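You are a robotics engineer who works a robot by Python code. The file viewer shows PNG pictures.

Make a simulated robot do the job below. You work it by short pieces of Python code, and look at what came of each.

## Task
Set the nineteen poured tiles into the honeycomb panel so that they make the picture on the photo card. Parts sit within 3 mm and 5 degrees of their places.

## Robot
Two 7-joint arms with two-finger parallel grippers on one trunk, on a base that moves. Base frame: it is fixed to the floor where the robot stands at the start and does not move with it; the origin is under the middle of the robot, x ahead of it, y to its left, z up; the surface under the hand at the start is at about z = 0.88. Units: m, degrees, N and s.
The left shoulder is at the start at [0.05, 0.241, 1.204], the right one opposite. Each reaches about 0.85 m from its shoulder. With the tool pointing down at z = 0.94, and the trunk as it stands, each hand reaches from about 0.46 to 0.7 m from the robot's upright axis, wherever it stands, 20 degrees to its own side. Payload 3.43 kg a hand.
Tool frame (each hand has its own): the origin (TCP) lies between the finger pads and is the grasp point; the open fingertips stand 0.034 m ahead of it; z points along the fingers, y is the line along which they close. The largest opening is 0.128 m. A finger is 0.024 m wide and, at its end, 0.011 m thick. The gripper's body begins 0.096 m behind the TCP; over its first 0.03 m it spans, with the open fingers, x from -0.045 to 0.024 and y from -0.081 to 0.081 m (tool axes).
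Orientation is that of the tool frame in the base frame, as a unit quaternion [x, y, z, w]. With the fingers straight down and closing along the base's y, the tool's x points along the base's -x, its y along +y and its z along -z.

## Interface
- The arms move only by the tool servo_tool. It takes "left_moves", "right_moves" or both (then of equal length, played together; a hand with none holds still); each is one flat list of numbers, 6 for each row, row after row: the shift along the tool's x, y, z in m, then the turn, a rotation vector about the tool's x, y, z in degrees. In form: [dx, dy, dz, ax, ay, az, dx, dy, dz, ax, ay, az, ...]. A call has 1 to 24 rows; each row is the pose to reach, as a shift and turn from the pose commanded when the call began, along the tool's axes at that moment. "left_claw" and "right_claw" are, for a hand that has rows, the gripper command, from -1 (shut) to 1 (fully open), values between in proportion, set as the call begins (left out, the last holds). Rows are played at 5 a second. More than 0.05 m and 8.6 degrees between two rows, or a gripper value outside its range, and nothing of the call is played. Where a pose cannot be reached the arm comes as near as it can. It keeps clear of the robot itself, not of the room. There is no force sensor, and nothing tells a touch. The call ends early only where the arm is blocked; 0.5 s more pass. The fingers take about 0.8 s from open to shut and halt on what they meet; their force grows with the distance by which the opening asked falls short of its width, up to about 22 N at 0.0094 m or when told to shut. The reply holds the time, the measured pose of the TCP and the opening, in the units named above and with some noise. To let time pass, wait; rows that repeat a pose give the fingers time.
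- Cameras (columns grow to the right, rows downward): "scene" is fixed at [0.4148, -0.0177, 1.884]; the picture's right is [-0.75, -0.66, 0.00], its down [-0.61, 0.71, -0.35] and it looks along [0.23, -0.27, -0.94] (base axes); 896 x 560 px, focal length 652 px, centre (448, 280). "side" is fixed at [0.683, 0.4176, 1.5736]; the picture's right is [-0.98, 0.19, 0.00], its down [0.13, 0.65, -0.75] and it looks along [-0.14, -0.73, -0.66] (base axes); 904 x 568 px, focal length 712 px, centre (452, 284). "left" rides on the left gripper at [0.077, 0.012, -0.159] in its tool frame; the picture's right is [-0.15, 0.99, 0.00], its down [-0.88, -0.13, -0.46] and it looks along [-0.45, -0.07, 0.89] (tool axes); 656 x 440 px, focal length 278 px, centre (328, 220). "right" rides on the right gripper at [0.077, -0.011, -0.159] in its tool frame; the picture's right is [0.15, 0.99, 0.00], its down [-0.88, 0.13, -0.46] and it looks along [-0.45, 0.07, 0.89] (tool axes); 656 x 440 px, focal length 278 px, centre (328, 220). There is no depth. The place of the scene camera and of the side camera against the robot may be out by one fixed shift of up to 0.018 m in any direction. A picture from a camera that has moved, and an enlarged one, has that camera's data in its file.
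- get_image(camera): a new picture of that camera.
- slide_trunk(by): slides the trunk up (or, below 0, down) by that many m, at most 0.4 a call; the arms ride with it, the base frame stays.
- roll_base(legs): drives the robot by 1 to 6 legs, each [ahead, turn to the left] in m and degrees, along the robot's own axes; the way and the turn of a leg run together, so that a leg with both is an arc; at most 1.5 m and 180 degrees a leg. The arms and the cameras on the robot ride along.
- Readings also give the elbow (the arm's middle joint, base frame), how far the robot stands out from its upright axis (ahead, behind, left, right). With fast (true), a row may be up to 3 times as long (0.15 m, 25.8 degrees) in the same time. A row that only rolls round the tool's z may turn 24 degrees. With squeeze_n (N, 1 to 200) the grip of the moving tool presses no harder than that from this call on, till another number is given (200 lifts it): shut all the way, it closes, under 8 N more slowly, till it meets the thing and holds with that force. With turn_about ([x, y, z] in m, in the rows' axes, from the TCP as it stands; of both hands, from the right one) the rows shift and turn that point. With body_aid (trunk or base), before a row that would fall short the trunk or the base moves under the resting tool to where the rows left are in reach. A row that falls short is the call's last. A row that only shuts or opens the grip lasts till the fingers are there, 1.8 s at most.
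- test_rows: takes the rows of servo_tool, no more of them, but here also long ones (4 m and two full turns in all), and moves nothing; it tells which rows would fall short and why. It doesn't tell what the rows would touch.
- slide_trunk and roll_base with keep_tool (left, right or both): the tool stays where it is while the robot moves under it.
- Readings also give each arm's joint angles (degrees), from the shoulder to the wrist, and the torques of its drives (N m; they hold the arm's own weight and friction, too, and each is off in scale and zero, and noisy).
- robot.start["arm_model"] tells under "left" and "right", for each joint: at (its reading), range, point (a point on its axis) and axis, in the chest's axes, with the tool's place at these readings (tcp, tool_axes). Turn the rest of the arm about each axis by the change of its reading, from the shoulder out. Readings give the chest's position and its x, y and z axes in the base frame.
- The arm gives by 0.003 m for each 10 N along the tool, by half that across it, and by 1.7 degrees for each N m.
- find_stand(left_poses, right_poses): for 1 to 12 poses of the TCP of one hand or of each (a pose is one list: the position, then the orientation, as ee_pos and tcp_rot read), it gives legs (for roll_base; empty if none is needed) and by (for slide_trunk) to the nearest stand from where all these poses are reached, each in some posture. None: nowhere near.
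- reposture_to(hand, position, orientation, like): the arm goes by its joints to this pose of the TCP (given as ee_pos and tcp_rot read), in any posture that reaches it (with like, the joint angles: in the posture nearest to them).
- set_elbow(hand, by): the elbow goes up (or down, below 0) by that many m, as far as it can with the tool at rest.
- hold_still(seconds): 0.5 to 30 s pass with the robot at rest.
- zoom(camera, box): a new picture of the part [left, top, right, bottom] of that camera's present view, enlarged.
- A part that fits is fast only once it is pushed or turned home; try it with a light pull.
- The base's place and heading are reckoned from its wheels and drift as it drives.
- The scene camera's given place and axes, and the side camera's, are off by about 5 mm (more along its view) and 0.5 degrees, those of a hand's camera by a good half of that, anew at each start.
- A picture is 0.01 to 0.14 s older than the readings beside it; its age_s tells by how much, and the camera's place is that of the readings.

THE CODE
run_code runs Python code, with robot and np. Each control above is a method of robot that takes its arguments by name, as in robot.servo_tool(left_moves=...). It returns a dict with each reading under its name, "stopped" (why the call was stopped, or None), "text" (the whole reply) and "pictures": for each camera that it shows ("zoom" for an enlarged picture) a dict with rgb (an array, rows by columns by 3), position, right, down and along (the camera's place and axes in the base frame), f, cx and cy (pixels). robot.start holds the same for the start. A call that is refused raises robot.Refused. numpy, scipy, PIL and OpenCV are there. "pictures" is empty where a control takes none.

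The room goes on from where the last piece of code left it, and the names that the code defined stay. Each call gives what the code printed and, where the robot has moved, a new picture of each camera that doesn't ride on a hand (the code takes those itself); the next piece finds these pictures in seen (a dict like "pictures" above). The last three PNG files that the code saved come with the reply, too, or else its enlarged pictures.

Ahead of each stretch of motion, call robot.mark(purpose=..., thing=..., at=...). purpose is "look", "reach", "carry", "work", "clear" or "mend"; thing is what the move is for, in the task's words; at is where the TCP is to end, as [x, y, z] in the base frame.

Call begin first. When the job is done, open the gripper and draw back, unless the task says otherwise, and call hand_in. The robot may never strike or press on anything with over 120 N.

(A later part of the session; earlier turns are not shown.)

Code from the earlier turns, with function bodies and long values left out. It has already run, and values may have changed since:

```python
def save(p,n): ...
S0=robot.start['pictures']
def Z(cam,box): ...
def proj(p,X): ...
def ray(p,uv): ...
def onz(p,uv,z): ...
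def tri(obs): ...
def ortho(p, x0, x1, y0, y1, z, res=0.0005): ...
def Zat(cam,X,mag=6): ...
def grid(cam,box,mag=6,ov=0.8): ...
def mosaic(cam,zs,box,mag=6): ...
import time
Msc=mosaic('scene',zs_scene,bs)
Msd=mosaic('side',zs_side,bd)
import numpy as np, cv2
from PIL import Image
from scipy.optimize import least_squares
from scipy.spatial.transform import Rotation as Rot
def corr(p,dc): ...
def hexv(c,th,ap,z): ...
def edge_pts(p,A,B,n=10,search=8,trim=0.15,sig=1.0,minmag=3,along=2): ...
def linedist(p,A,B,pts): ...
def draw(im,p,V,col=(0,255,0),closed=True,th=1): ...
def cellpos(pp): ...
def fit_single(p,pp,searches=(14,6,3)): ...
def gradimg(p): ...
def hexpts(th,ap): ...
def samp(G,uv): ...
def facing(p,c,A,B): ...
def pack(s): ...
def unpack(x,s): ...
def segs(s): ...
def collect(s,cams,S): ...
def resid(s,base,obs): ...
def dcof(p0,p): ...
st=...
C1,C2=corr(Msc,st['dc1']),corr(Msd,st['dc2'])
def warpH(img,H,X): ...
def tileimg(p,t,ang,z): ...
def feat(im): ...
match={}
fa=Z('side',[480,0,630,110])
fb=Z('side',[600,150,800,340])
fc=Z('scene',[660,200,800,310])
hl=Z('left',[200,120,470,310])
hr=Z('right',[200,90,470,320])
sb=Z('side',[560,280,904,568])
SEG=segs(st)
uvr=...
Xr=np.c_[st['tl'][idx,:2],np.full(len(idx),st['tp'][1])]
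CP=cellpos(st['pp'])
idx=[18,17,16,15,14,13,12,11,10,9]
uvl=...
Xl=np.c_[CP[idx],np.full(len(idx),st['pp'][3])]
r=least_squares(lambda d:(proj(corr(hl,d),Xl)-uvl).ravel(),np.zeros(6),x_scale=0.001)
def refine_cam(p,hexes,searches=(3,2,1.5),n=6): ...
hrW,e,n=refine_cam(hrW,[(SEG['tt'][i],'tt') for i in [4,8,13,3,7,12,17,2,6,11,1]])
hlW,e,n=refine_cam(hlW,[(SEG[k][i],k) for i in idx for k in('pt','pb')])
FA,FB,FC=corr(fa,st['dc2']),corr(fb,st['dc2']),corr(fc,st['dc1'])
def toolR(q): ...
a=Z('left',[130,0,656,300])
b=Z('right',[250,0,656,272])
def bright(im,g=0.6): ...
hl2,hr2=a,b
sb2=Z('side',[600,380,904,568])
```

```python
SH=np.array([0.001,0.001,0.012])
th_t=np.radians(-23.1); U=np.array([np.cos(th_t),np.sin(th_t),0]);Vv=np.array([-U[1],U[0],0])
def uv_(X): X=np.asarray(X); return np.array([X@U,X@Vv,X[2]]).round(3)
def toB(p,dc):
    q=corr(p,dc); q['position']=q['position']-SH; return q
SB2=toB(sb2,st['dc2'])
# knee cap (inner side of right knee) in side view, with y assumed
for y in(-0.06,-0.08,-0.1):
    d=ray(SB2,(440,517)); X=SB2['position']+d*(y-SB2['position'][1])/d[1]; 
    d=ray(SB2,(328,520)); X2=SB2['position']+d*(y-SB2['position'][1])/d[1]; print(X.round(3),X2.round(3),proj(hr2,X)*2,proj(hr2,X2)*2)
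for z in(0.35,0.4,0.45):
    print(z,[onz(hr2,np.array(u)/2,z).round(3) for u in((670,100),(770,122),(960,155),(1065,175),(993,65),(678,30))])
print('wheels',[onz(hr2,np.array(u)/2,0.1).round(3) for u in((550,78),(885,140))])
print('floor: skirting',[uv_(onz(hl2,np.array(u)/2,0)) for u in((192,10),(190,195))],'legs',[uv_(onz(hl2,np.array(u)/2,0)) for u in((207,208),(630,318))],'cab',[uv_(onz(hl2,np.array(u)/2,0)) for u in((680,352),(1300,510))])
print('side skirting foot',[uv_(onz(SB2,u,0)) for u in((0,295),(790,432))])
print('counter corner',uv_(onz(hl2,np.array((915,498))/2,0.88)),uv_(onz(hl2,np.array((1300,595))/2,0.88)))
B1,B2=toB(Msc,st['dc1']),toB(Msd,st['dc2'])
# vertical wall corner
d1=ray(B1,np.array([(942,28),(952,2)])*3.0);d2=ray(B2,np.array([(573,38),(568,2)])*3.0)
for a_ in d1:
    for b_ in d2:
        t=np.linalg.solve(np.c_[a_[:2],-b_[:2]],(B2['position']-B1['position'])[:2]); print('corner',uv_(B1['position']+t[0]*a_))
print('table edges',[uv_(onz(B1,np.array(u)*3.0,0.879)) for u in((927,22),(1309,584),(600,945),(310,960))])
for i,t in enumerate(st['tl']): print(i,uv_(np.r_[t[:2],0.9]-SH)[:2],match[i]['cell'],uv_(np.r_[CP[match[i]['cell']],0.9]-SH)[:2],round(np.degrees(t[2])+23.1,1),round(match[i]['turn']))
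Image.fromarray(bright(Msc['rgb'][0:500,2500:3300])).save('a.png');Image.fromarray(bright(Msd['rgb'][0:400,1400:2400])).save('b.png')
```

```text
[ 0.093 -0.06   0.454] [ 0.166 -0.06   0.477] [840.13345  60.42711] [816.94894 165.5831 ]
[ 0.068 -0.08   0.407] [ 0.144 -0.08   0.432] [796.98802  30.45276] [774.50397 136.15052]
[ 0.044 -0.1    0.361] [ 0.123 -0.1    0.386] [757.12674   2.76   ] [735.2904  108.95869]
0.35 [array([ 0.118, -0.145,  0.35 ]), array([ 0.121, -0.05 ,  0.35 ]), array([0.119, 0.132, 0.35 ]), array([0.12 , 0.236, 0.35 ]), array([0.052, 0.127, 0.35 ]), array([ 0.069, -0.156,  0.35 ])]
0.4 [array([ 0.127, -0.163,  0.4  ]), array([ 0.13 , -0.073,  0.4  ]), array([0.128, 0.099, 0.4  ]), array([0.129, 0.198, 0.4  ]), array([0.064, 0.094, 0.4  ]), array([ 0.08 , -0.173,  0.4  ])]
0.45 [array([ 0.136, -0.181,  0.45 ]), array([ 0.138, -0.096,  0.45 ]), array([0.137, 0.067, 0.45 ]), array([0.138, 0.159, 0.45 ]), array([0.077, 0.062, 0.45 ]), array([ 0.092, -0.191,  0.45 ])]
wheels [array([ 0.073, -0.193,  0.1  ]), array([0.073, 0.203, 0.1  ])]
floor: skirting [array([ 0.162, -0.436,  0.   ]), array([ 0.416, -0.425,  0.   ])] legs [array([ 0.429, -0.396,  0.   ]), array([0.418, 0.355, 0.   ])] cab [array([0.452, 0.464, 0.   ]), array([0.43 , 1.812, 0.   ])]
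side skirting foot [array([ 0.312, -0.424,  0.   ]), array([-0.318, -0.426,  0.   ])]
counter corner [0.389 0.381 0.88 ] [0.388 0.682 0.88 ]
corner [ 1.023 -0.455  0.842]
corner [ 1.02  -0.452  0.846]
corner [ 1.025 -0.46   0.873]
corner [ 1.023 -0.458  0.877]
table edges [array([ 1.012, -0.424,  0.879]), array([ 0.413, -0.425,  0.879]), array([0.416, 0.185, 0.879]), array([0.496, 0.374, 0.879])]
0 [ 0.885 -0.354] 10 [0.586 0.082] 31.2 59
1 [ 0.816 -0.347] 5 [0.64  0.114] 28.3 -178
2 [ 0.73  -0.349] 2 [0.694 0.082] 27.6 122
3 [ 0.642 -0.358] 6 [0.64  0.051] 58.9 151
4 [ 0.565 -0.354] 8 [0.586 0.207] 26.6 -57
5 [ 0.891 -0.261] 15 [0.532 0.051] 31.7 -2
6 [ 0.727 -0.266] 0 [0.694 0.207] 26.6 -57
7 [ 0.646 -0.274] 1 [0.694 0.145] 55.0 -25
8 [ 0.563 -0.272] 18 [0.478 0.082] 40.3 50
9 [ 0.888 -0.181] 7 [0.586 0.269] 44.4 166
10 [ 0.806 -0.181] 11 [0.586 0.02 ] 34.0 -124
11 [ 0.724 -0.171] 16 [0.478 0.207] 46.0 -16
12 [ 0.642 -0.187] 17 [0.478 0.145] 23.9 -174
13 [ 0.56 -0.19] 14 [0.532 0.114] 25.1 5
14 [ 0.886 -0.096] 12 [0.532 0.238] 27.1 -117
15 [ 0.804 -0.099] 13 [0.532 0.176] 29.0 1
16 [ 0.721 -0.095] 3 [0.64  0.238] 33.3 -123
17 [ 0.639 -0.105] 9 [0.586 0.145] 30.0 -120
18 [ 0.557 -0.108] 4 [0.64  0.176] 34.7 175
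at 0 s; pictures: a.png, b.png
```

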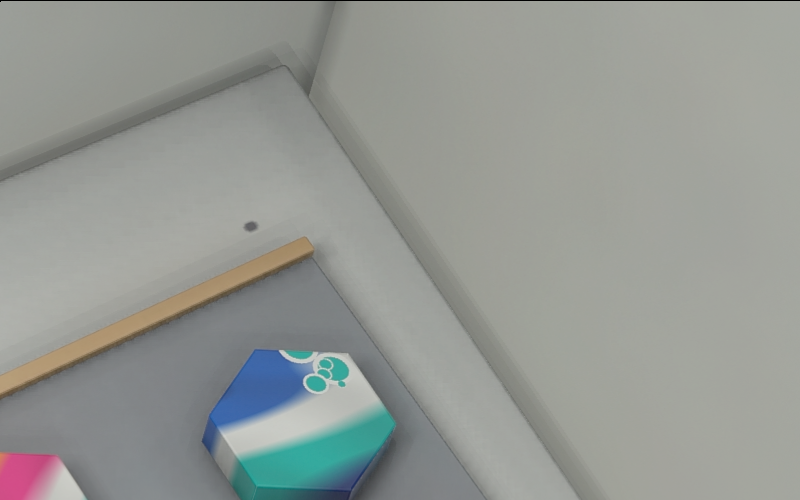

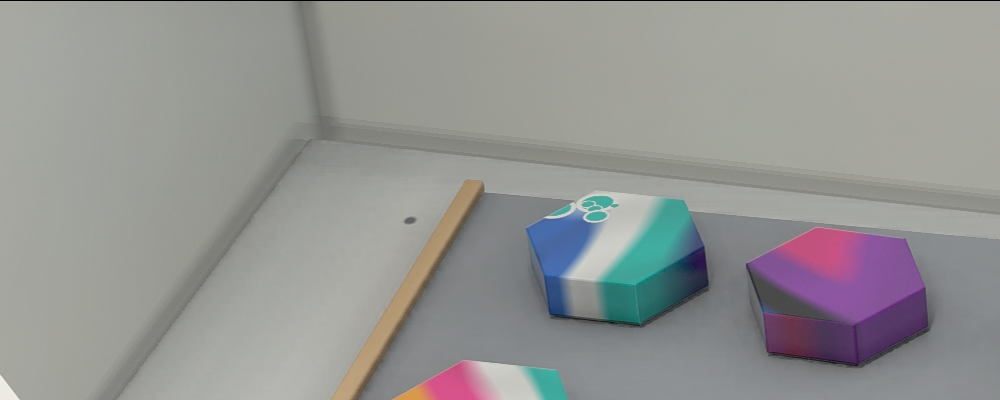

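```python
ga=Z('side',[590,0,904,240]); gb=Z('scene',[660,70,896,300])
GA,GB=toB(ga,st['dc2']),toB(gb,st['dc1'])
for G,hand,n in((GA,'left','a.png'),(GB,'right','b.png')):
    im=bright(G['rgb']).copy(); T=np.array(robot.start[hand+'_ee_pos']);R=toolR(robot.start[hand+'_tcp_rot'])
    for z,col in((-0.096,(0,255,0)),(-0.159,(255,255,0))):
        draw(im,G,T+np.array([[-0.045,-0.066,z],[0.024,-0.066,z],[0.024,0.066,z],[-0.045,0.066,z]])@R.T,col)
    for x in(0.077,-0.06,-0.08):
        u=proj(G,T+R@[x,0,-0.159]).astype(int); cv2.circle(im,tuple(map(int,u)),4,(255,0,0),-1)
    Image.fromarray(im).resize((1356,852),Image.LANCZOS).save(n)
print(robot.test_rows(right_moves=[-0.1,0.1,0.1,0,0,30])['text'])
```

```text
every row is in reach
at 0 s; pictures: scene, side, a.png, b.png
```

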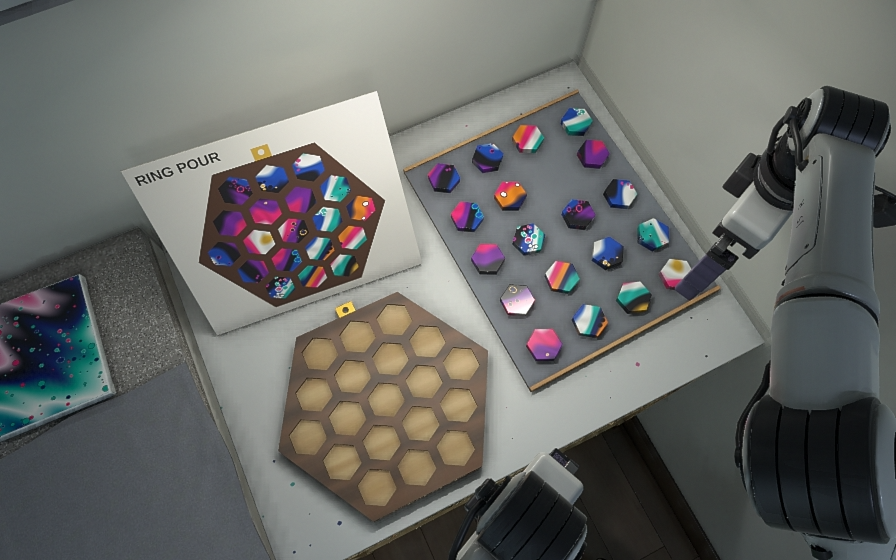

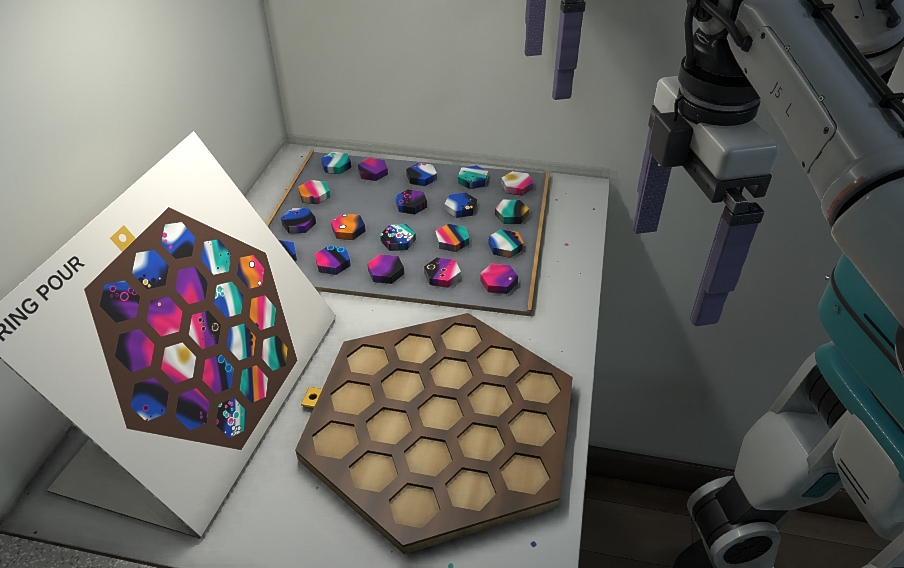

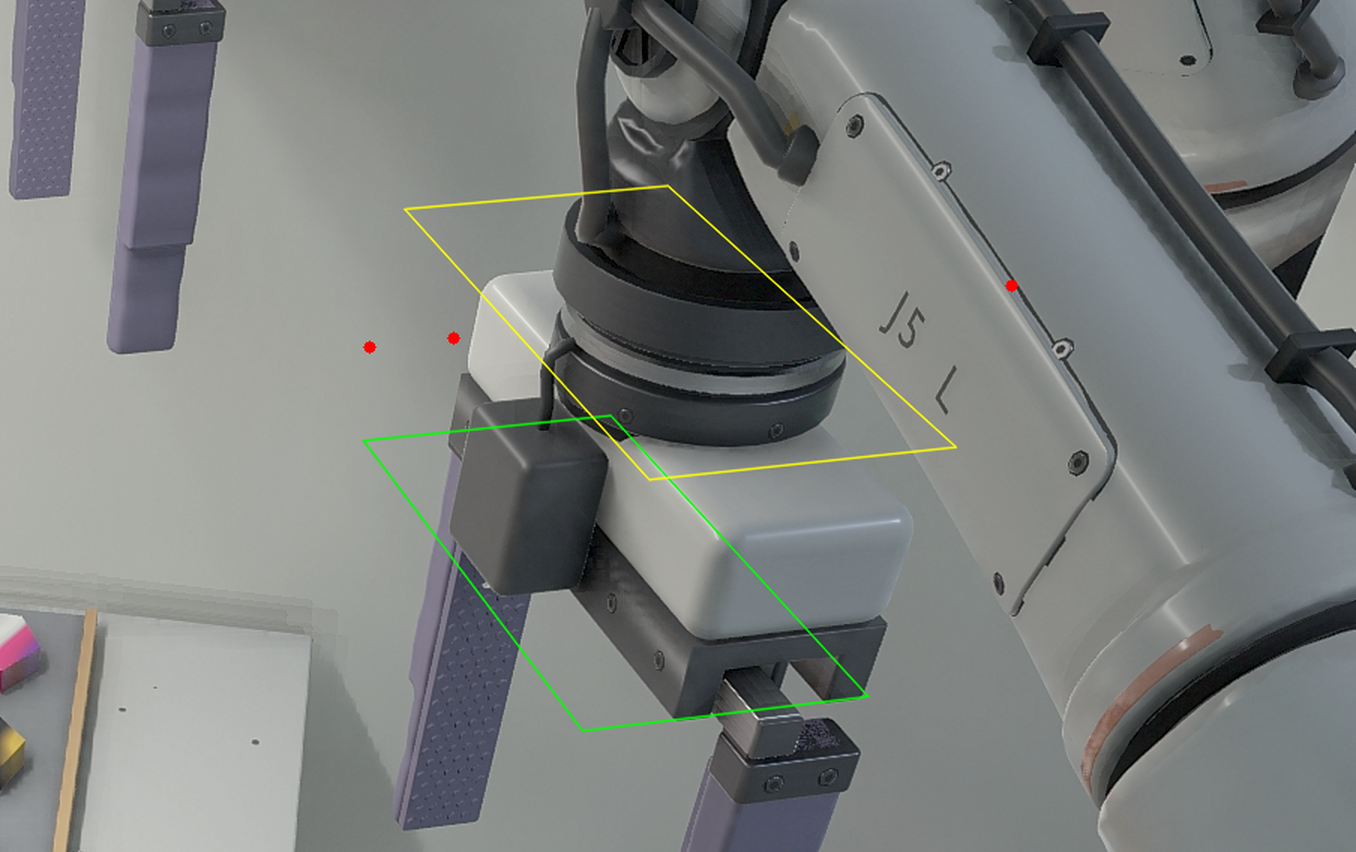

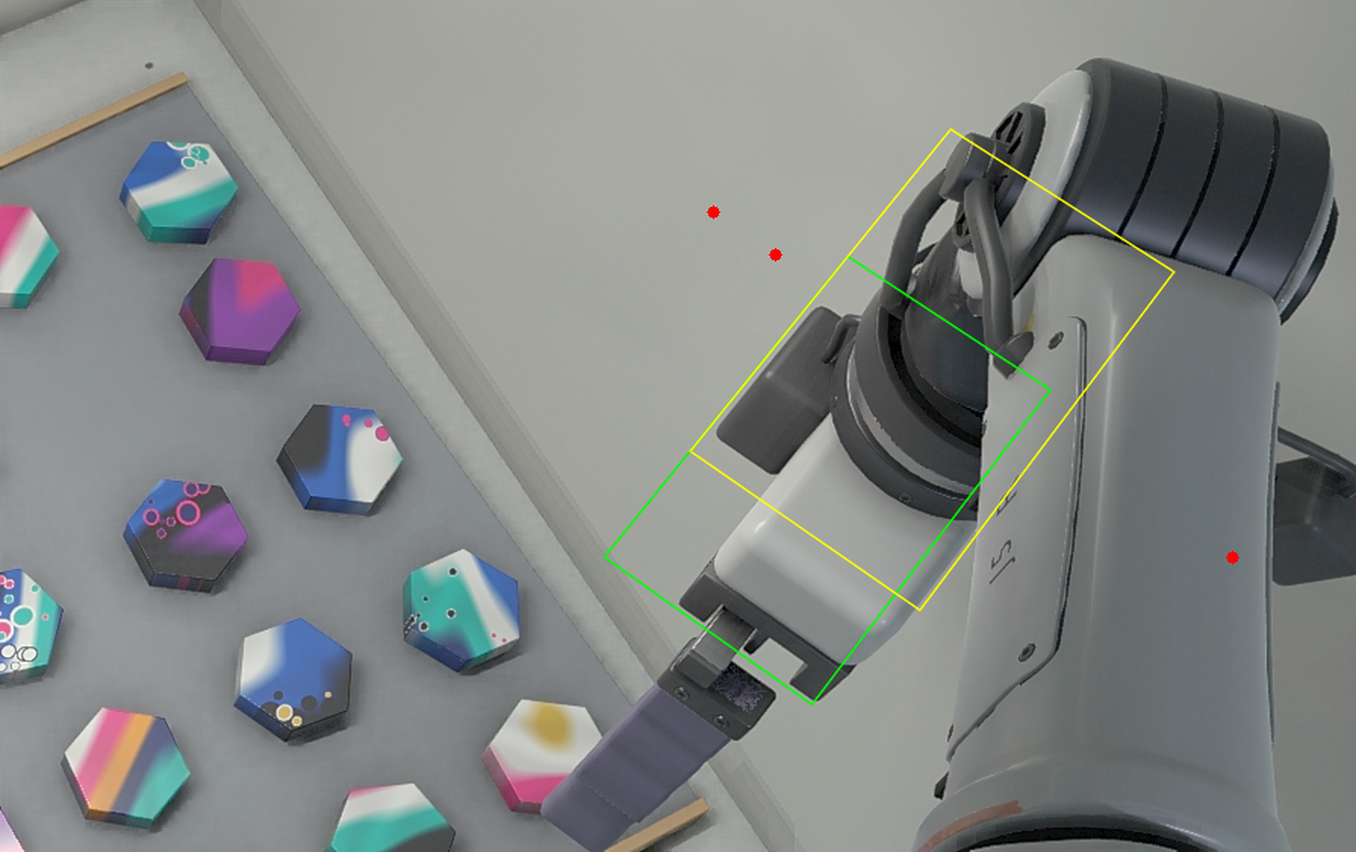

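```python
SD=toB(S0['side'],st['dc2'])
for nme,u in(('teal front',(819,305)),('teal top',(832,255)),('hip',(816,352)),('thigh',(738,470)),('thigh2',(745,440)),('pelvis',(833,455))):
    d=ray(SD,u); print(nme,[(SD['position']+d*(y-SD['position'][1])/d[1]).round(3).tolist() for y in(0,-0.05,-0.1,-0.15,-0.2)])
AM=robot.start['arm_model']
class Arm:
    def __init__(s,m):
        s.q0=np.radians(m['at']);s.P=np.array(m['point']);s.A=np.array(m['axis']);s.A/=np.linalg.norm(s.A,axis=1)[:,None]
        s.tcp=np.array(m['tcp']);s.R0=Rot.from_matrix(np.array(m['tool_axes']).T).as_matrix();s.lim=np.radians(m['range'])
        s.K=[np.array([[0,-a[2],a[1]],[a[2],0,-a[0]],[-a[1],a[0],0]]) for a in s.A]
    def fk(s,q):
        R=np.eye(3);t=np.zeros(3);pts=[];ax=[]
        for i in range(7):
            pts.append(R@s.P[i]+t);ax.append(R@s.A[i]);d=q[i]-s.q0[i]
            Ri=np.eye(3)+np.sin(d)*s.K[i]+(1-np.cos(d))*s.K[i]@s.K[i]
            t=t+R@(s.P[i]-Ri@s.P[i]);R=R@Ri
        return R@s.tcp+t,R@s.R0,np.array(pts),np.array(ax)
    def ik(s,p,R,q,it=60,qref=None,w=0.0):
        q=q.copy()
        for _ in range(it):
            x,Rx,pts,ax=s.fk(q); e=np.r_[p-x,0.3*Rot.from_matrix(R@Rx.T).as_rotvec()]
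            J=np.r_[np.cross(ax,x-pts).T,0.3*ax.T]
            Jp=J.T@np.linalg.inv(J@J.T+1e-4*np.eye(6)); dq=Jp@e
            if qref is not None: dq+=w*(np.eye(7)-Jp@J)@(qref-q)
            dq*=min(1,0.3/np.abs(dq).max()+1e-9)
            q=np.clip(q+dq,s.lim[:,0],s.lim[:,1])
            if np.abs(dq).max()<1e-5:break
        return q,np.linalg.norm(e)
AR,AL=Arm(AM['right']),Arm(AM['left'])
def Rdown(phi):
    "tool straight down, tool x (camera side) along heading phi (deg, base)"
    c,s=np.cos(np.radians(phi)),np.sin(np.radians(phi)); x=np.array([c,s,0]);z=np.array([0,0,-1.]);return np.stack([x,np.cross(z,x),z],1)
for q4 in(2,10,20,30,40,120,135,144):
    q=AR.q0.copy();q[3]=np.radians(q4);pts=AR.fk(q)[2];print(q4,np.linalg.norm(pts[5]-pts[1]).round(4))
TB=np.c_[st['tl'][:,:2],np.full(19,st['tp'][1])]-SH; CB=np.c_[CP,np.full(19,st['pp'][3])]-SH
poses=[[*TB[i,:2],0.93,*Rot.from_matrix(Rdown(90)).as_quat()] for i in(0,5,14,4,18)]+[[*CB[j,:2],0.94,*Rot.from_matrix(Rdown(150)).as_quat()] for j in(0,7,16,18)]
print(robot.find_stand(right_poses=[[float(v) for v in p] for p in poses])['text'])
```

```text
teal front [[0.241, 0.0, 1.095], [0.189, -0.05, 1.039], [0.136, -0.1, 0.983], [0.084, -0.15, 0.927], [0.031, -0.2, 0.871]]
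teal top [[0.252, 0.0, 1.159], [0.201, -0.05, 1.111], [0.15, -0.1, 1.062], [0.099, -0.15, 1.014], [0.048, -0.2, 0.965]]
hip [[0.218, 0.0, 1.024], [0.163, -0.05, 0.96], [0.108, -0.1, 0.895], [0.052, -0.15, 0.831], [-0.003, -0.2, 0.766]]
thigh [[0.247, 0.0, 0.82], [0.195, -0.05, 0.731], [0.143, -0.1, 0.643], [0.092, -0.15, 0.554], [0.04, -0.2, 0.465]]
thigh2 [[0.256, 0.0, 0.884], [0.205, -0.05, 0.802], [0.155, -0.1, 0.721], [0.104, -0.15, 0.64], [0.054, -0.2, 0.558]]
pelvis [[0.117, 0.0, 0.815], [0.05, -0.05, 0.725], [-0.017, -0.1, 0.636], [-0.085, -0.15, 0.546], [-0.152, -0.2, 0.457]]
2 0.6106
10 0.6112
20 0.6077
30 0.5996
40 0.5869
120 0.3397
135 0.2705
144 0.2267
legs: None
by: None
at 0 s; pictures: scene, side
```

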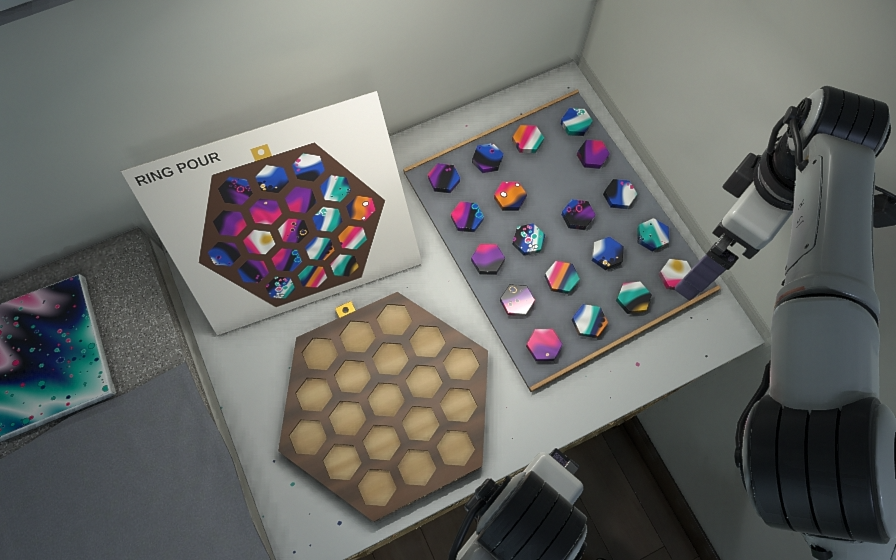

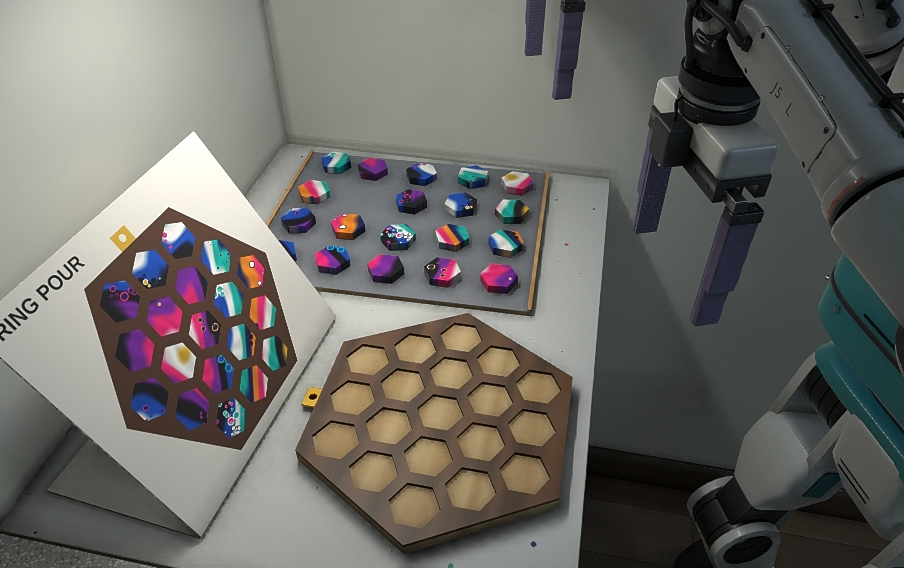

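```python
cur={h:(np.array(robot.start[h+'_ee_pos']),toolR(robot.start[h+'_tcp_rot'])) for h in('left','right')}
def rows_for(p0,R0,poses):
    out=[]
    for p,R in poses: out+=[*(R0.T@(np.asarray(p)-p0)),*np.degrees(Rot.from_matrix(R0.T@R).as_rotvec())]
    return [float(v) for v in out]
for x,y,phi in((0.5,-0.24,180),(0.42,-0.24,180),(0.37,-0.24,180),(0.33,-0.24,180),(0.30,-0.24,180),(0.33,-0.24,90),(0.30,-0.24,90),(0.33,-0.35,90),(0.28,-0.35,90),(0.64,-0.24,90),(0.655,-0.24,90),(0.5,0.1,90),(0.35,0.1,90)):
    t=robot.test_rows(right_moves=rows_for(*cur['right'],[((x,y,1.0),Rdown(phi)),((x,y,0.93),Rdown(phi))]))
    print(x,y,phi,t['text'])
print(t.keys())
```

```text
0.5 -0.24 180 right hand would fall short: row 1, 2 (row 1: the arm would meet the robot's body; short by 0.122 m and 0.0 degrees; another posture of the arm reaches the last pose; with body_aid the robot looks for a place from which the rows are in reach)
0.42 -0.24 180 right hand would fall short: row 1, 2 (row 1: the arm would meet the robot's body; short by 0.113 m and 0.0 degrees; another posture of the arm reaches the last pose; with body_aid the robot looks for a place from which the rows are in reach)
0.37 -0.24 180 right hand would fall short: row 1, 2 (row 1: the arm would meet the robot's body; short by 0.117 m and 0.0 degrees; another posture of the arm reaches the last pose; with body_aid the robot looks for a place from which the rows are in reach)
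0.33 -0.24 180 right hand would fall short: row 1, 2 (row 1: the arm would meet the robot's body; short by 0.133 m and 0.0 degrees; another posture of the arm reaches the last pose; with body_aid the robot looks for a place from which the rows are in reach)
0.3 -0.24 180 right hand would fall short: row 1, 2 (row 1: the arm would meet the robot's body; short by 0.125 m and 0.0 degrees; another posture of the arm reaches the last pose; with body_aid the robot looks for a place from which the rows are in reach)
0.33 -0.24 90 right hand would fall short: row 1, 2 (row 1: the arm would meet the robot's body; short by 0.149 m and 46.0 degrees; another posture of the arm reaches the last pose; with body_aid the robot looks for a place from which the rows are in reach)
0.3 -0.24 90 right hand would fall short: row 1, 2 (row 1: the arm would meet the robot's body; short by 0.151 m and 46.0 degrees; another posture of the arm reaches the last pose; with body_aid the robot looks for a place from which the rows are in reach)
0.33 -0.35 90 right hand would fall short: row 1, 2 (row 1: the arm would meet the robot's body; short by 0.069 m and 30.0 degrees; another posture of the arm reaches the last pose; with body_aid the robot looks for a place from which the rows are in reach)
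0.28 -0.35 90 right hand would fall short: row 1, 2 (row 1: the arm would meet the robot's body; short by 0.063 m and 25.0 degrees; another posture of the arm reaches the last pose; with body_aid the robot looks for a place from which the rows are in reach)
0.64 -0.24 90 right hand would fall short: row 1, 2 (row 1: the arm would meet the robot's body; short by 0.223 m and 51.0 degrees; another posture of the arm reaches the last pose; with body_aid the robot looks for a place from which the rows are in reach)
0.655 -0.24 90 right hand would fall short: row 1, 2 (row 1: the arm would meet the robot's body; short by 0.224 m and 50.0 degrees; another posture of the arm reaches the last pose; with body_aid the robot looks for a place from which the rows are in reach)
0.5 0.1 90 right hand would fall short: row 1, 2 (row 1: the arm would meet the robot's body; short by 0.464 m and 67.0 degrees; no clear posture reaches the last pose from here; it does with the tool turned by [30.0, 0.0, 0.0] degrees about the base axes; with body_aid the robot looks for a place from which the rows are in reach)
0.35 0.1 90 right hand would fall short: row 1, 2 (row 1: the arm would meet the robot's body; short by 0.461 m and 68.0 degrees; no clear posture reaches the last pose from here; it does with the base 0.6 m ahead and 0.0 to the left; it does with the tool turned by [11.0, -11.0, 0.0] degrees about the base axes; with body_aid the robot looks for a place from which the rows are in reach)
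dict_keys(['stopped', 'text', 'right hand would fall short', 'pictures'])
at 0 s; pictures: scene, side
```

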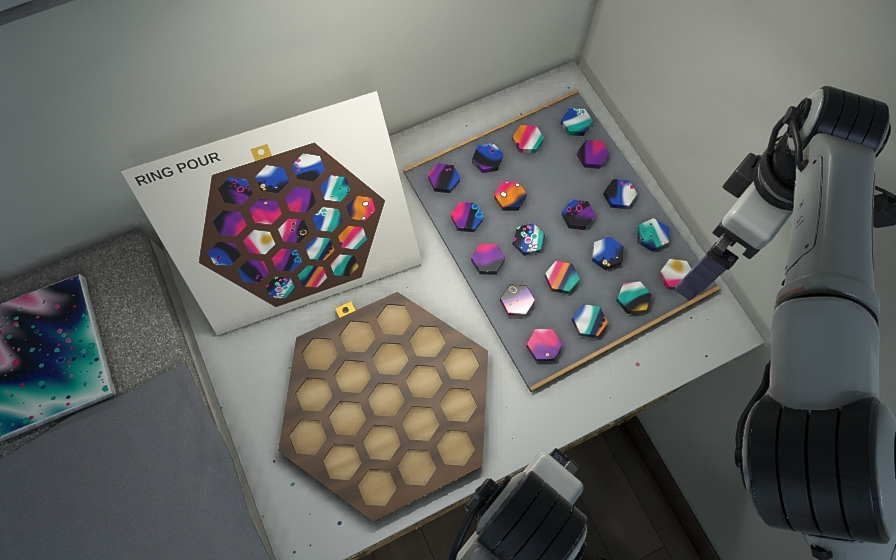

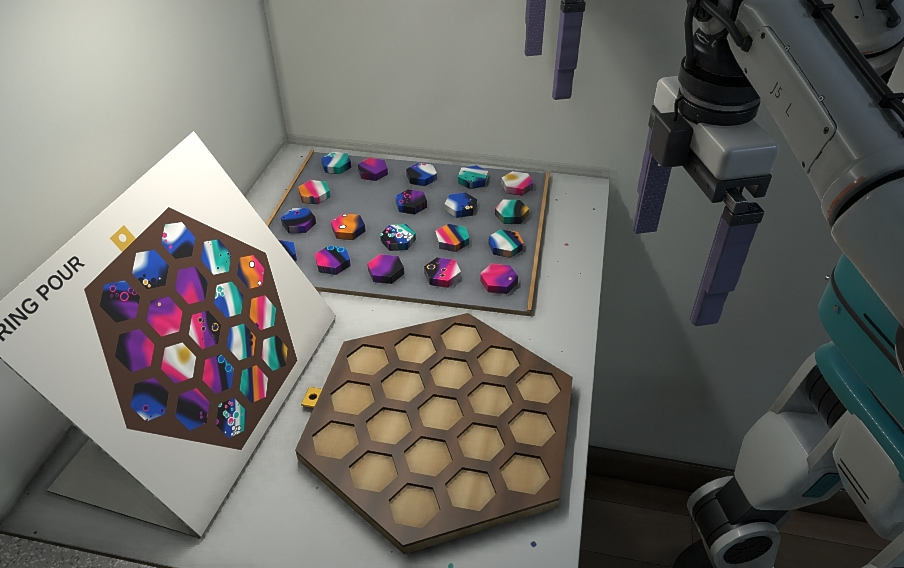

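```python
CH0=np.array([0,0,1.203])
def to_chest(p,R,stand):
    Rz=Rot.from_euler('z',stand[2],degrees=True).as_matrix()
    return Rz.T@(np.asarray(p)-[stand[0],stand[1],0]-CH0),Rz.T@R
def from_chest(P_,stand):
    Rz=Rot.from_euler('z',stand[2],degrees=True).as_matrix()
    return P_@Rz.T+[stand[0],stand[1],0]+CH0
def swivel(q,A=AR):
    pts=A.fk(q)[2];s,e,w=pts[1],pts[3],pts[5];a=(w-s)/np.linalg.norm(w-s);up=np.array([0,0,1.])-a*a[2];up/=np.linalg.norm(up);rt=np.cross(a,up)
    return np.degrees(np.arctan2((e-s)@rt,(e-s)@up))
def ik_sw(p,R,sw,q=None):
    if q is None: q=np.radians([115,25,60,80,60,60,0])
    def F(q):
        x,Rx,_,_=AR.fk(q); return np.r_[(p-x)*10,Rot.from_matrix(R@Rx.T).as_rotvec()*3,0.2*np.radians(swivel(q)-sw)]
    lo,hi=AR.lim[:,0].copy(),AR.lim[:,1].copy();lo[6],hi[6]=-7,7
    r=least_squares(F,np.clip(q,lo+1e-3,hi-1e-3),bounds=(lo,hi));return r.x,np.linalg.norm(r.fun[:6])
print('now',swivel(AR.q0))
SA=(0,0,0); pb=0.166*U-0.006*Vv; SB=(pb[0],pb[1],7.0); print(SB)
for stand,L_ in((SA,[('t',i) for i in(8,13,12,17,18,11)]+[('c',j) for j in(18,14,17,9,16)]),(SB,[('t',i) for i in(0,14,4,3,7,16,11)]+[('c',j) for j in(0,7,12,15,11,16)])):
    for k,i in L_:
        X=(TB if k=='t' else CB)[i]
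        s=''
        for sw in(0,20,40):
            q,e=ik_sw(*to_chest([X[0],X[1],0.935],Rdown(0),stand),sw); el=from_chest(AR.fk(q)[2][3],stand)
            s+=' | %s e%.3f v%.2f'%(np.degrees(q).round().astype(int),e,el@Vv)
        print(k,i,s)
```

```text
now -44.990275392140525
(np.float64(0.1503363458557871), np.float64(-0.07064689034012163), 7.0)
t 8  | [133  12 147  98  27  38 -53] e0.005 v-0.18 | [133  12 147  98  27  38 -53] e0.010 v-0.18 | [133  12 147  98  27  38 -53] e0.016 v-0.18
t 13  | [128  -4 147 101  43  43 -54] e0.006 v-0.09 | [128  -4 147 101  43  43 -54] e0.010 v-0.09 | [128  -4 147 101  43  43 -54] e0.014 v-0.09
t 12  | [120   2 147  77  35  52 -43] e0.003 v-0.11 | [120   2 147  77  35  52 -43] e0.006 v-0.11 | [120   2 147  77  35  52 -43] e0.009 v-0.12
t 17  | [117  -8 147  75  41  55 -36] e0.003 v-0.06 | [117  -8 147  75  41  55 -36] e0.006 v-0.06 | [117  -8 147  75  41  56 -36] e0.008 v-0.06
t 18  | [125 -18 147  99  53  49 -48] e0.006 v-0.02 | [125 -18 147  98  53  49 -48] e0.010 v-0.02 | [125 -18 147  98  53  49 -48] e0.013 v-0.02
t 11  | [105   9 147  42  32  69 -31] e0.003 v-0.14 | [105   9 147  42  32  69 -31] e0.005 v-0.14 | [105   9 147  42  32  68 -31] e0.007 v-0.14
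c 18  | [110 -23 147  61  49  75 -18] e1.142 v0.01 | [110 -23 147  61  49  75 -18] e1.142 v0.01 | [110 -23 147  61  49  75 -18] e1.142 v0.01
c 14  | [103 -23 147  41  42  78  -3] e0.725 v0.01 | [103 -23 147  41  42  78  -3] e0.725 v0.01 | [103 -23 147  41  42  78  -3] e0.725 v0.01
c 17  | [ 89 -23 147   8  34  94  19] e1.001 v0.01 | [ 89 -23 147   8  34  94  19] e1.001 v0.01 | [ 89 -23 147   8  34  94  19] e1.002 v0.01
c 9  | [101 -23 147  33  39  76   3] e0.261 v0.01 | [101 -23 147  33  39  76   3] e0.261 v0.01 | [101 -23 147  33  39  77   3] e0.261 v0.01
c 16  | [ 85 -23  18   2 164  95  22] e0.720 v0.02 | [ 85 -23  18   2 164  95  22] e0.720 v0.02 | [ 85 -23  18   2 164  95  22] e0.720 v0.02
t 0  | [113  37 147  45  20  65 -47] e0.007 v-0.25 | [113  37 147  46  19  65 -47] e0.015 v-0.25 | [113  37 147  46  19  64 -47] e0.023 v-0.25
t 14  | [110   7 147  53  32  63 -28] e0.003 v-0.09 | [110   7 147  53  32  63 -28] e0.004 v-0.09 | [110   7 147  53  32  63 -28] e0.006 v-0.09
t 4  | [165  29 119 131   0  16 -58] e0.000 v-0.30 | [170  32 119 131 -19  17 -40] e0.004 v-0.32 | [170  32 119 131 -20  17 -40] e0.009 v-0.32
t 3  | [158  32 128 116   0  25 -52] e0.000 v-0.29 | [170  40 129 116 -33  29 -23] e0.001 v-0.35 | [170  40 129 116 -33  29 -23] e0.008 v-0.35
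t 7  | [153  25 141 123   0  22 -38] e0.000 v-0.24 | [165  38 145 123 -45  29   1] e0.000 v-0.33 | [170  44 145 122 -56  34  10] e0.006 v-0.36
t 16  | [128 -12 147 105  51  44 -48] e0.007 v-0.02 | [128 -12 147 105  51  44 -48] e0.011 v-0.02 | [128 -12 147 105  51  44 -48] e0.015 v-0.02
t 11  | [133   3 147 107  38  37 -51] e0.006 v-0.09 | [133   3 147 107  38  37 -51] e0.012 v-0.09 | [133   3 147 107  38  37 -51] e0.017 v-0.10
c 0  | [ 98 -23 147  27  38  82  14] e0.525 v0.05 | [ 98 -23 147  27  38  82  14] e0.525 v0.05 | [ 98 -23 147  27  38  82  14] e0.525 v0.05
c 7  | [ 85 -23  21   2 164  95  29] e0.913 v0.05 | [ 85 -23  21   2 164  95  29] e0.913 v0.05 | [ 85 -23  21   2 164  95  29] e0.913 v0.05
c 12  | [ 84 -23  22   2 164 100  30] e1.390 v0.05 | [ 84 -23  22   2 164 100  30] e1.390 v0.05 | [ 84 -23  22   2 164 100  30] e1.390 v0.05
c 15  | [130 -23 147 123  74  59 -67] e1.468 v0.02 | [130 -23 147 123  74  59 -67] e1.468 v0.02 | [130 -23 147 123  74  59 -67] e1.468 v0.02
c 11  | [129 -23 147 115  68  56 -58] e1.006 v0.02 | [129 -23 147 115  68  56 -58] e1.006 v0.02 | [129 -23 147 115  68  56 -58] e1.006 v0.02
c 16  | [ 82 -23  24   2 164 103  30] e1.876 v0.05 | [ 82 -23  24   2 164 103  30] e1.876 v0.05 | [ 82 -23  24   2 164 103  30] e1.876 v0.05
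at 0 s; pictures: none, as the robot has not moved
```

```python
import re
t0=time.time()
sh=np.array([0.05,-0.2412])
def reach_test(ang,d,z=0.935):
    a0=-37.3; d0=0.403
    n=max(1,int(abs(ang-a0)/15)); poses=[]
    for s in np.linspace(0,1,n+1)[1:]:
        a=a0+s*(ang-a0); dd_=d0+s*(d-d0)
        poses.append((np.r_[sh+dd_*np.array([np.cos(np.radians(a)),np.sin(np.radians(a))]),1.15+s*(1.0-1.15)],Rdown(180+s*(ang-a0)+s*60)))
    poses.append((np.r_[poses[-1][0][:2],z],poses[-1][1]))
    t=robot.test_rows(right_moves=rows_for(*cur['right'],poses))['text']
    if 'every row' in t: return 'ok'
    m=re.search(r'\(row (\d+): ([^;]*); short by ([\d.]+)',t); return m.group(2)[-14:]+' '+m.group(3)
for ang in(10,0,-10,-20,-30,-45,-60,-90,-110,-130):
    print(ang,[reach_test(ang,d) for d in(0.26,0.3,0.36,0.44,0.52,0.58,0.595)])
print(time.time()-t0)
```

```text
10 ["e robot's body 0.093", "e robot's body 0.07", "e robot's body 0.059", "e robot's body 0.049", "e robot's body 0.03", "e robot's body 0.131", "e robot's body 0.103"]
0 ["e robot's body 0.007", "e robot's body 0.116", "e robot's body 0.11", "e robot's body 0.104", "e robot's body 0.073", ' the other arm 0.032', ' the other arm 0.004']
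-10 ["e robot's body 0.075", "e robot's body 0.057", "e robot's body 0.046", "e robot's body 0.022", 'ok', 'ok', 'ok']
-20 ["e robot's body 0.005", "e robot's body 0.019", 'ok', 'ok', 'ok', 'ok', 'ok']
-30 ['ok', 'ok', 'ok', 'ok', 'ok', 'ok', 'ok']
-45 ['ok', 'ok', 'ok', 'ok', 'ok', 'ok', 'ok']
-60 ['ok', 'ok', 'ok', 'ok', 'ok', 'ok', 'ok']
-90 ['ok', 'ok', 'ok', 'ok', 'ok', 'ok', 'ok']
-110 ['ok', 'ok', 'ok', 'ok', 'ok', 'ok', 'ok']
-130 ['ok', 'ok', 'ok', 'ok', 'ok', 'ok', 'ok']
25.44907522201538
at 0 s; pictures: scene, side
```

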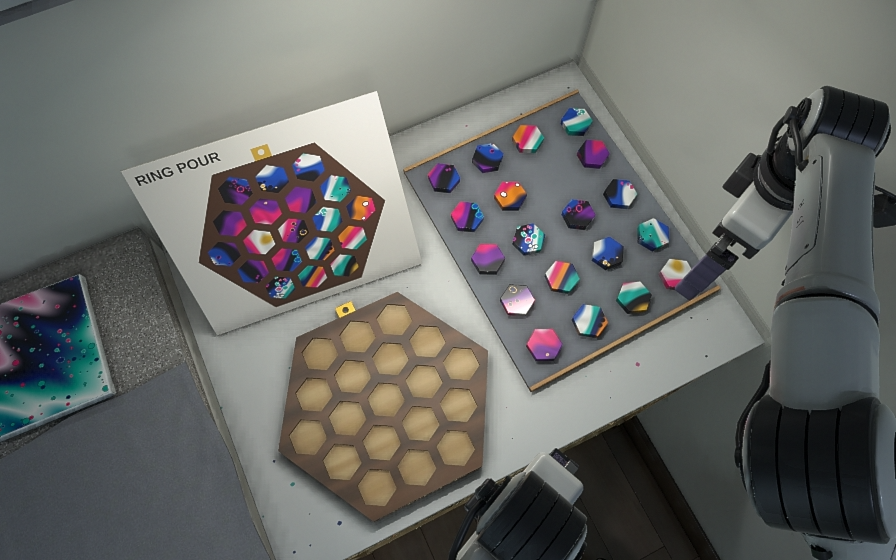

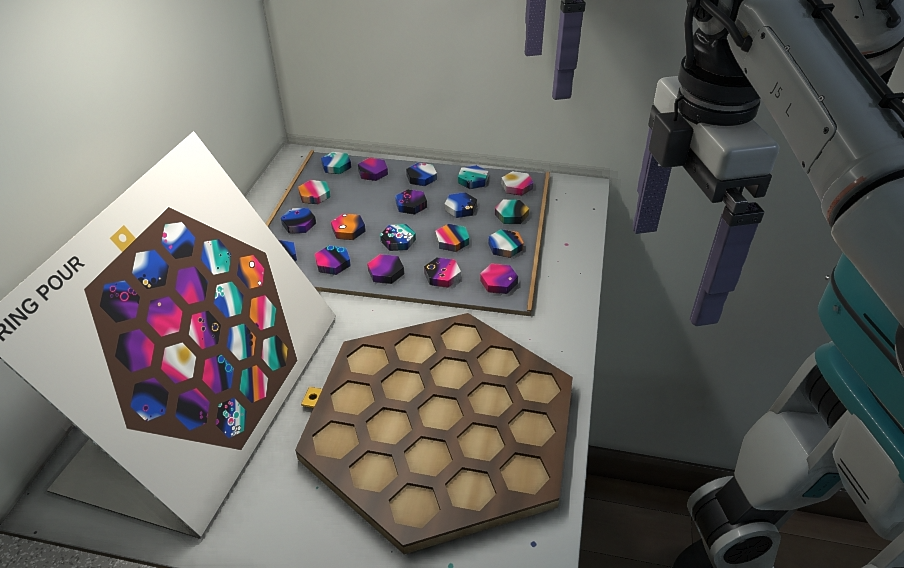

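```python
f1=Z('right',[175,135,285,209]); f2=Z('right',[385,170,495,244]); f3=Z('side',[500,10,650,104])
Image.fromarray(np.hstack([bright(f1['rgb']),bright(f2['rgb'])])).save('a.png'); Image.fromarray(bright(f3['rgb'])).resize((1808,1136),Image.LANCZOS).crop((200,300,1000,1136)).save('b.png')
print([reach_test(a,d) for a,d in((-25,0.23),(-25,0.24),(-25,0.25),(-40,0.235),(-60,0.235),(-22,0.27),(-22,0.33),(-18,0.36),(-16,0.42),(-100,0.603),(-100,0.608))])
```

```text
['ok', 'ok', 'ok', 'ok', 'ok', 'ok', 'ok', 'ok', 'ok', 'ok', 'ok']
at 0 s; pictures: scene, side, a.png, b.png
```

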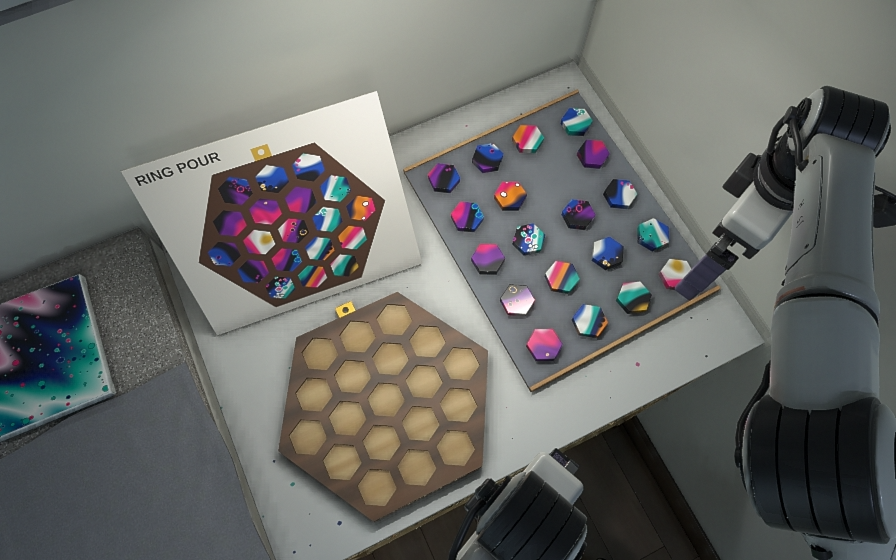

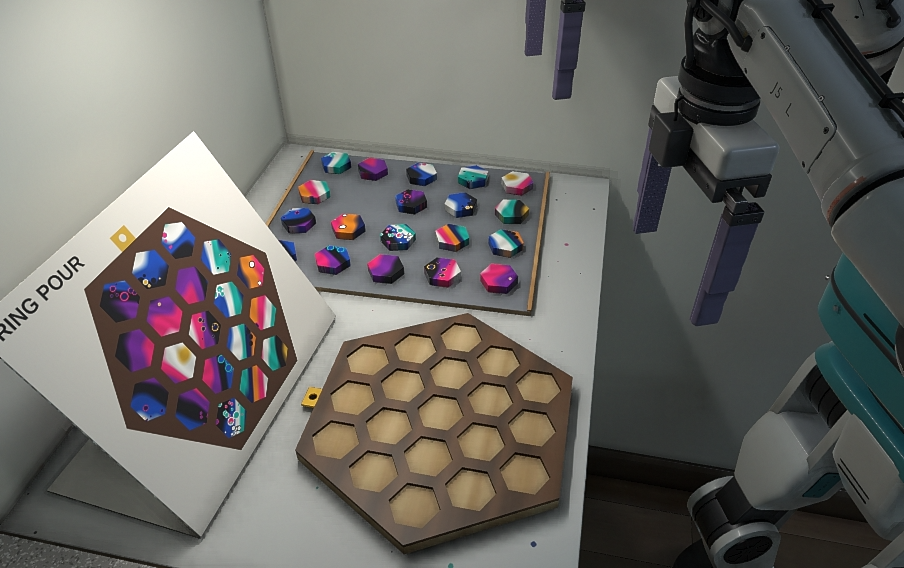

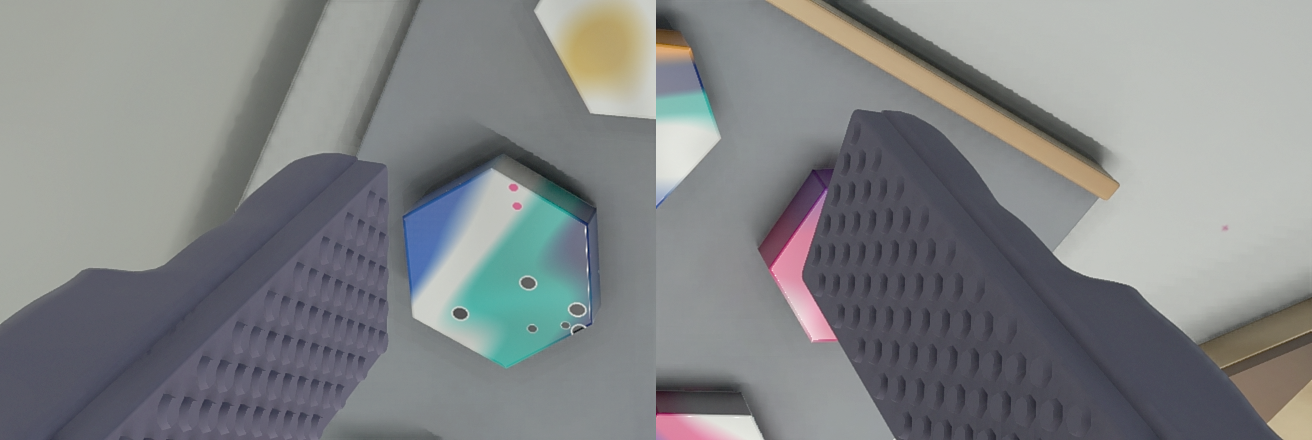

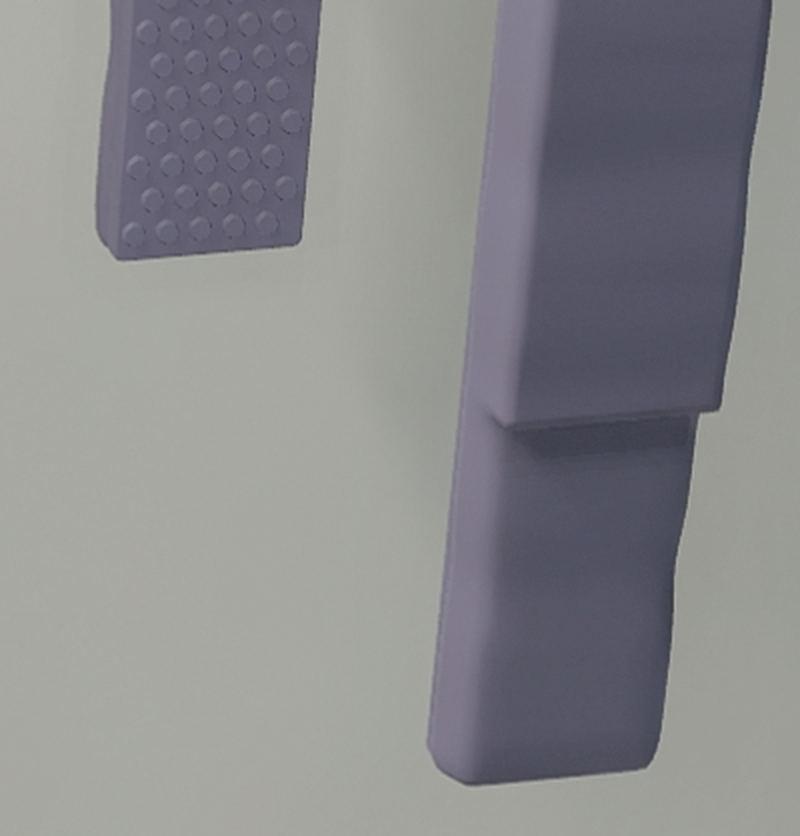

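```python
def with_pose(z,p):
    q=dict(z)
    for k in('position','right','down','along'): q[k]=p[k]
    return q
def axes(p): return np.stack([p['right'],p['down'],p['along']],1)
def setpose(z,pos,A):
    q=dict(z);q['position']=np.array(pos,float);q['right'],q['down'],q['along']=np.array(A).T;return q
def hex_obs(p,hexes,S,n=8,sig=0.8,along=1,vis=None):
    O=[]
    for V,kind in hexes:
        c=V.mean(0)
        for e in range(6):
            A,B=V[e],V[(e+1)%6]; f=facing(p,c,A,B)
            if kind=='pt' and -0.3<f<0.02: continue
            if kind=='pb' and f>-0.3: continue
            if kind=='tt' and abs(f)<0.08: continue
            a,b=proj(p,A),proj(p,B);H,W=p['rgb'].shape[:2]
            if max(a[0],b[0])<0 or min(a[0],b[0])>W or max(a[1],b[1])<0 or min(a[1],b[1])>H: continue
            pts,_=edge_pts(p,A,B,search=S,n=n,along=along,sig=sig)
            for u in pts:
                if vis is None or vis(p,u): O.append([*A,*B,*u])
    return np.array(O).reshape(-1,8)
def oresid(q,O):
    a=proj(q,O[:,:3]);b=proj(q,O[:,3:6]);t=b-a;t/=np.linalg.norm(t,axis=1)[:,None];w=O[:,6:]-a
    return -w[:,0]*t[:,1]+w[:,1]*t[:,0]
zs=[Z('right',b) for b in([220,100,370,200],[300,150,450,250],[210,200,360,300],[300,220,450,320])]
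pose=hrW
hexes=[(SEG['tt'][i],'tt') for i in [4,8,13,3,7,12,17,2,6,11,1]]
for S in(3,2):
    ims=[with_pose(z,pose) for z in zs]; Os=[hex_obs(p,hexes,S) for p in ims]
    r=least_squares(lambda d:np.concatenate([oresid(corr(p,d),O) for p,O in zip(ims,Os)]),np.zeros(6),loss='cauchy',f_scale=0.4,x_scale=0.001)
    pose=corr(pose,r.x); print(r.x,np.median(np.abs(r.fun)),len(r.fun))
hrW=pose; print(dcof(hr,hrW))
F1,F2,F3=with_pose(f1,hrW),with_pose(f2,hrW),corr(f3,st['dc2'])
T0=np.array(robot.start['right_ee_pos']);R0=toolR(robot.start['right_tcp_rot'])
for nm,a,b,loc in(('+x',(387,165),(251,272.5),[0.012,-0.0639,0.034]),('-x',(388,350),(160,280.5),[-0.012,-0.0639,0.034])):
    X,e=tri([(F1,a),(F3,b)]); print(nm,X,e,X-(T0+R0@loc))
zt_=X[2]
print([onz(F2,u,zt_)-(T0+R0@l) for u,l in(((200,110),[0.012,0.0639,0.034]),((147,276),[-0.012,0.0639,0.034]))])
print('nominal cam in tool',R0.T@(hr['position']-T0),R0.T@axes(hr))
```

```text
[-0.00022  0.00006 -0.0005  -0.00006 -0.0008  -0.00005] 0.22901148159786633 597
[ 0.00003 -0.00001  0.00003  0.00001  0.00009  0.     ] 0.21873170242739093 596
[ 0.00316  0.00014  0.01157  0.00025 -0.00273 -0.00189]
+x [ 0.35737 -0.54902  1.12874] [np.float64(7.589844446139951e-05), np.float64(7.589844446141744e-05)] [-0.0015   0.00038  0.01156]
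-x [ 0.38083 -0.54868  1.12904] [np.float64(0.00011013596519905481), np.float64(0.00011013596519894258)] [-0.00204  0.00072  0.01181]
[array([-0.00127,  0.00271,  0.01186]), array([-0.00205,  0.00261,  0.01181])]
nominal cam in tool [ 0.07858 -0.01    -0.15856] [[ 0.1471  -0.88131 -0.44902]
 [ 0.9891   0.1308   0.0672 ]
 [-0.00049 -0.45404  0.891  ]]
at 0 s; pictures: 205_zoom.png, 206_zoom.png, 207_zoom.png
```

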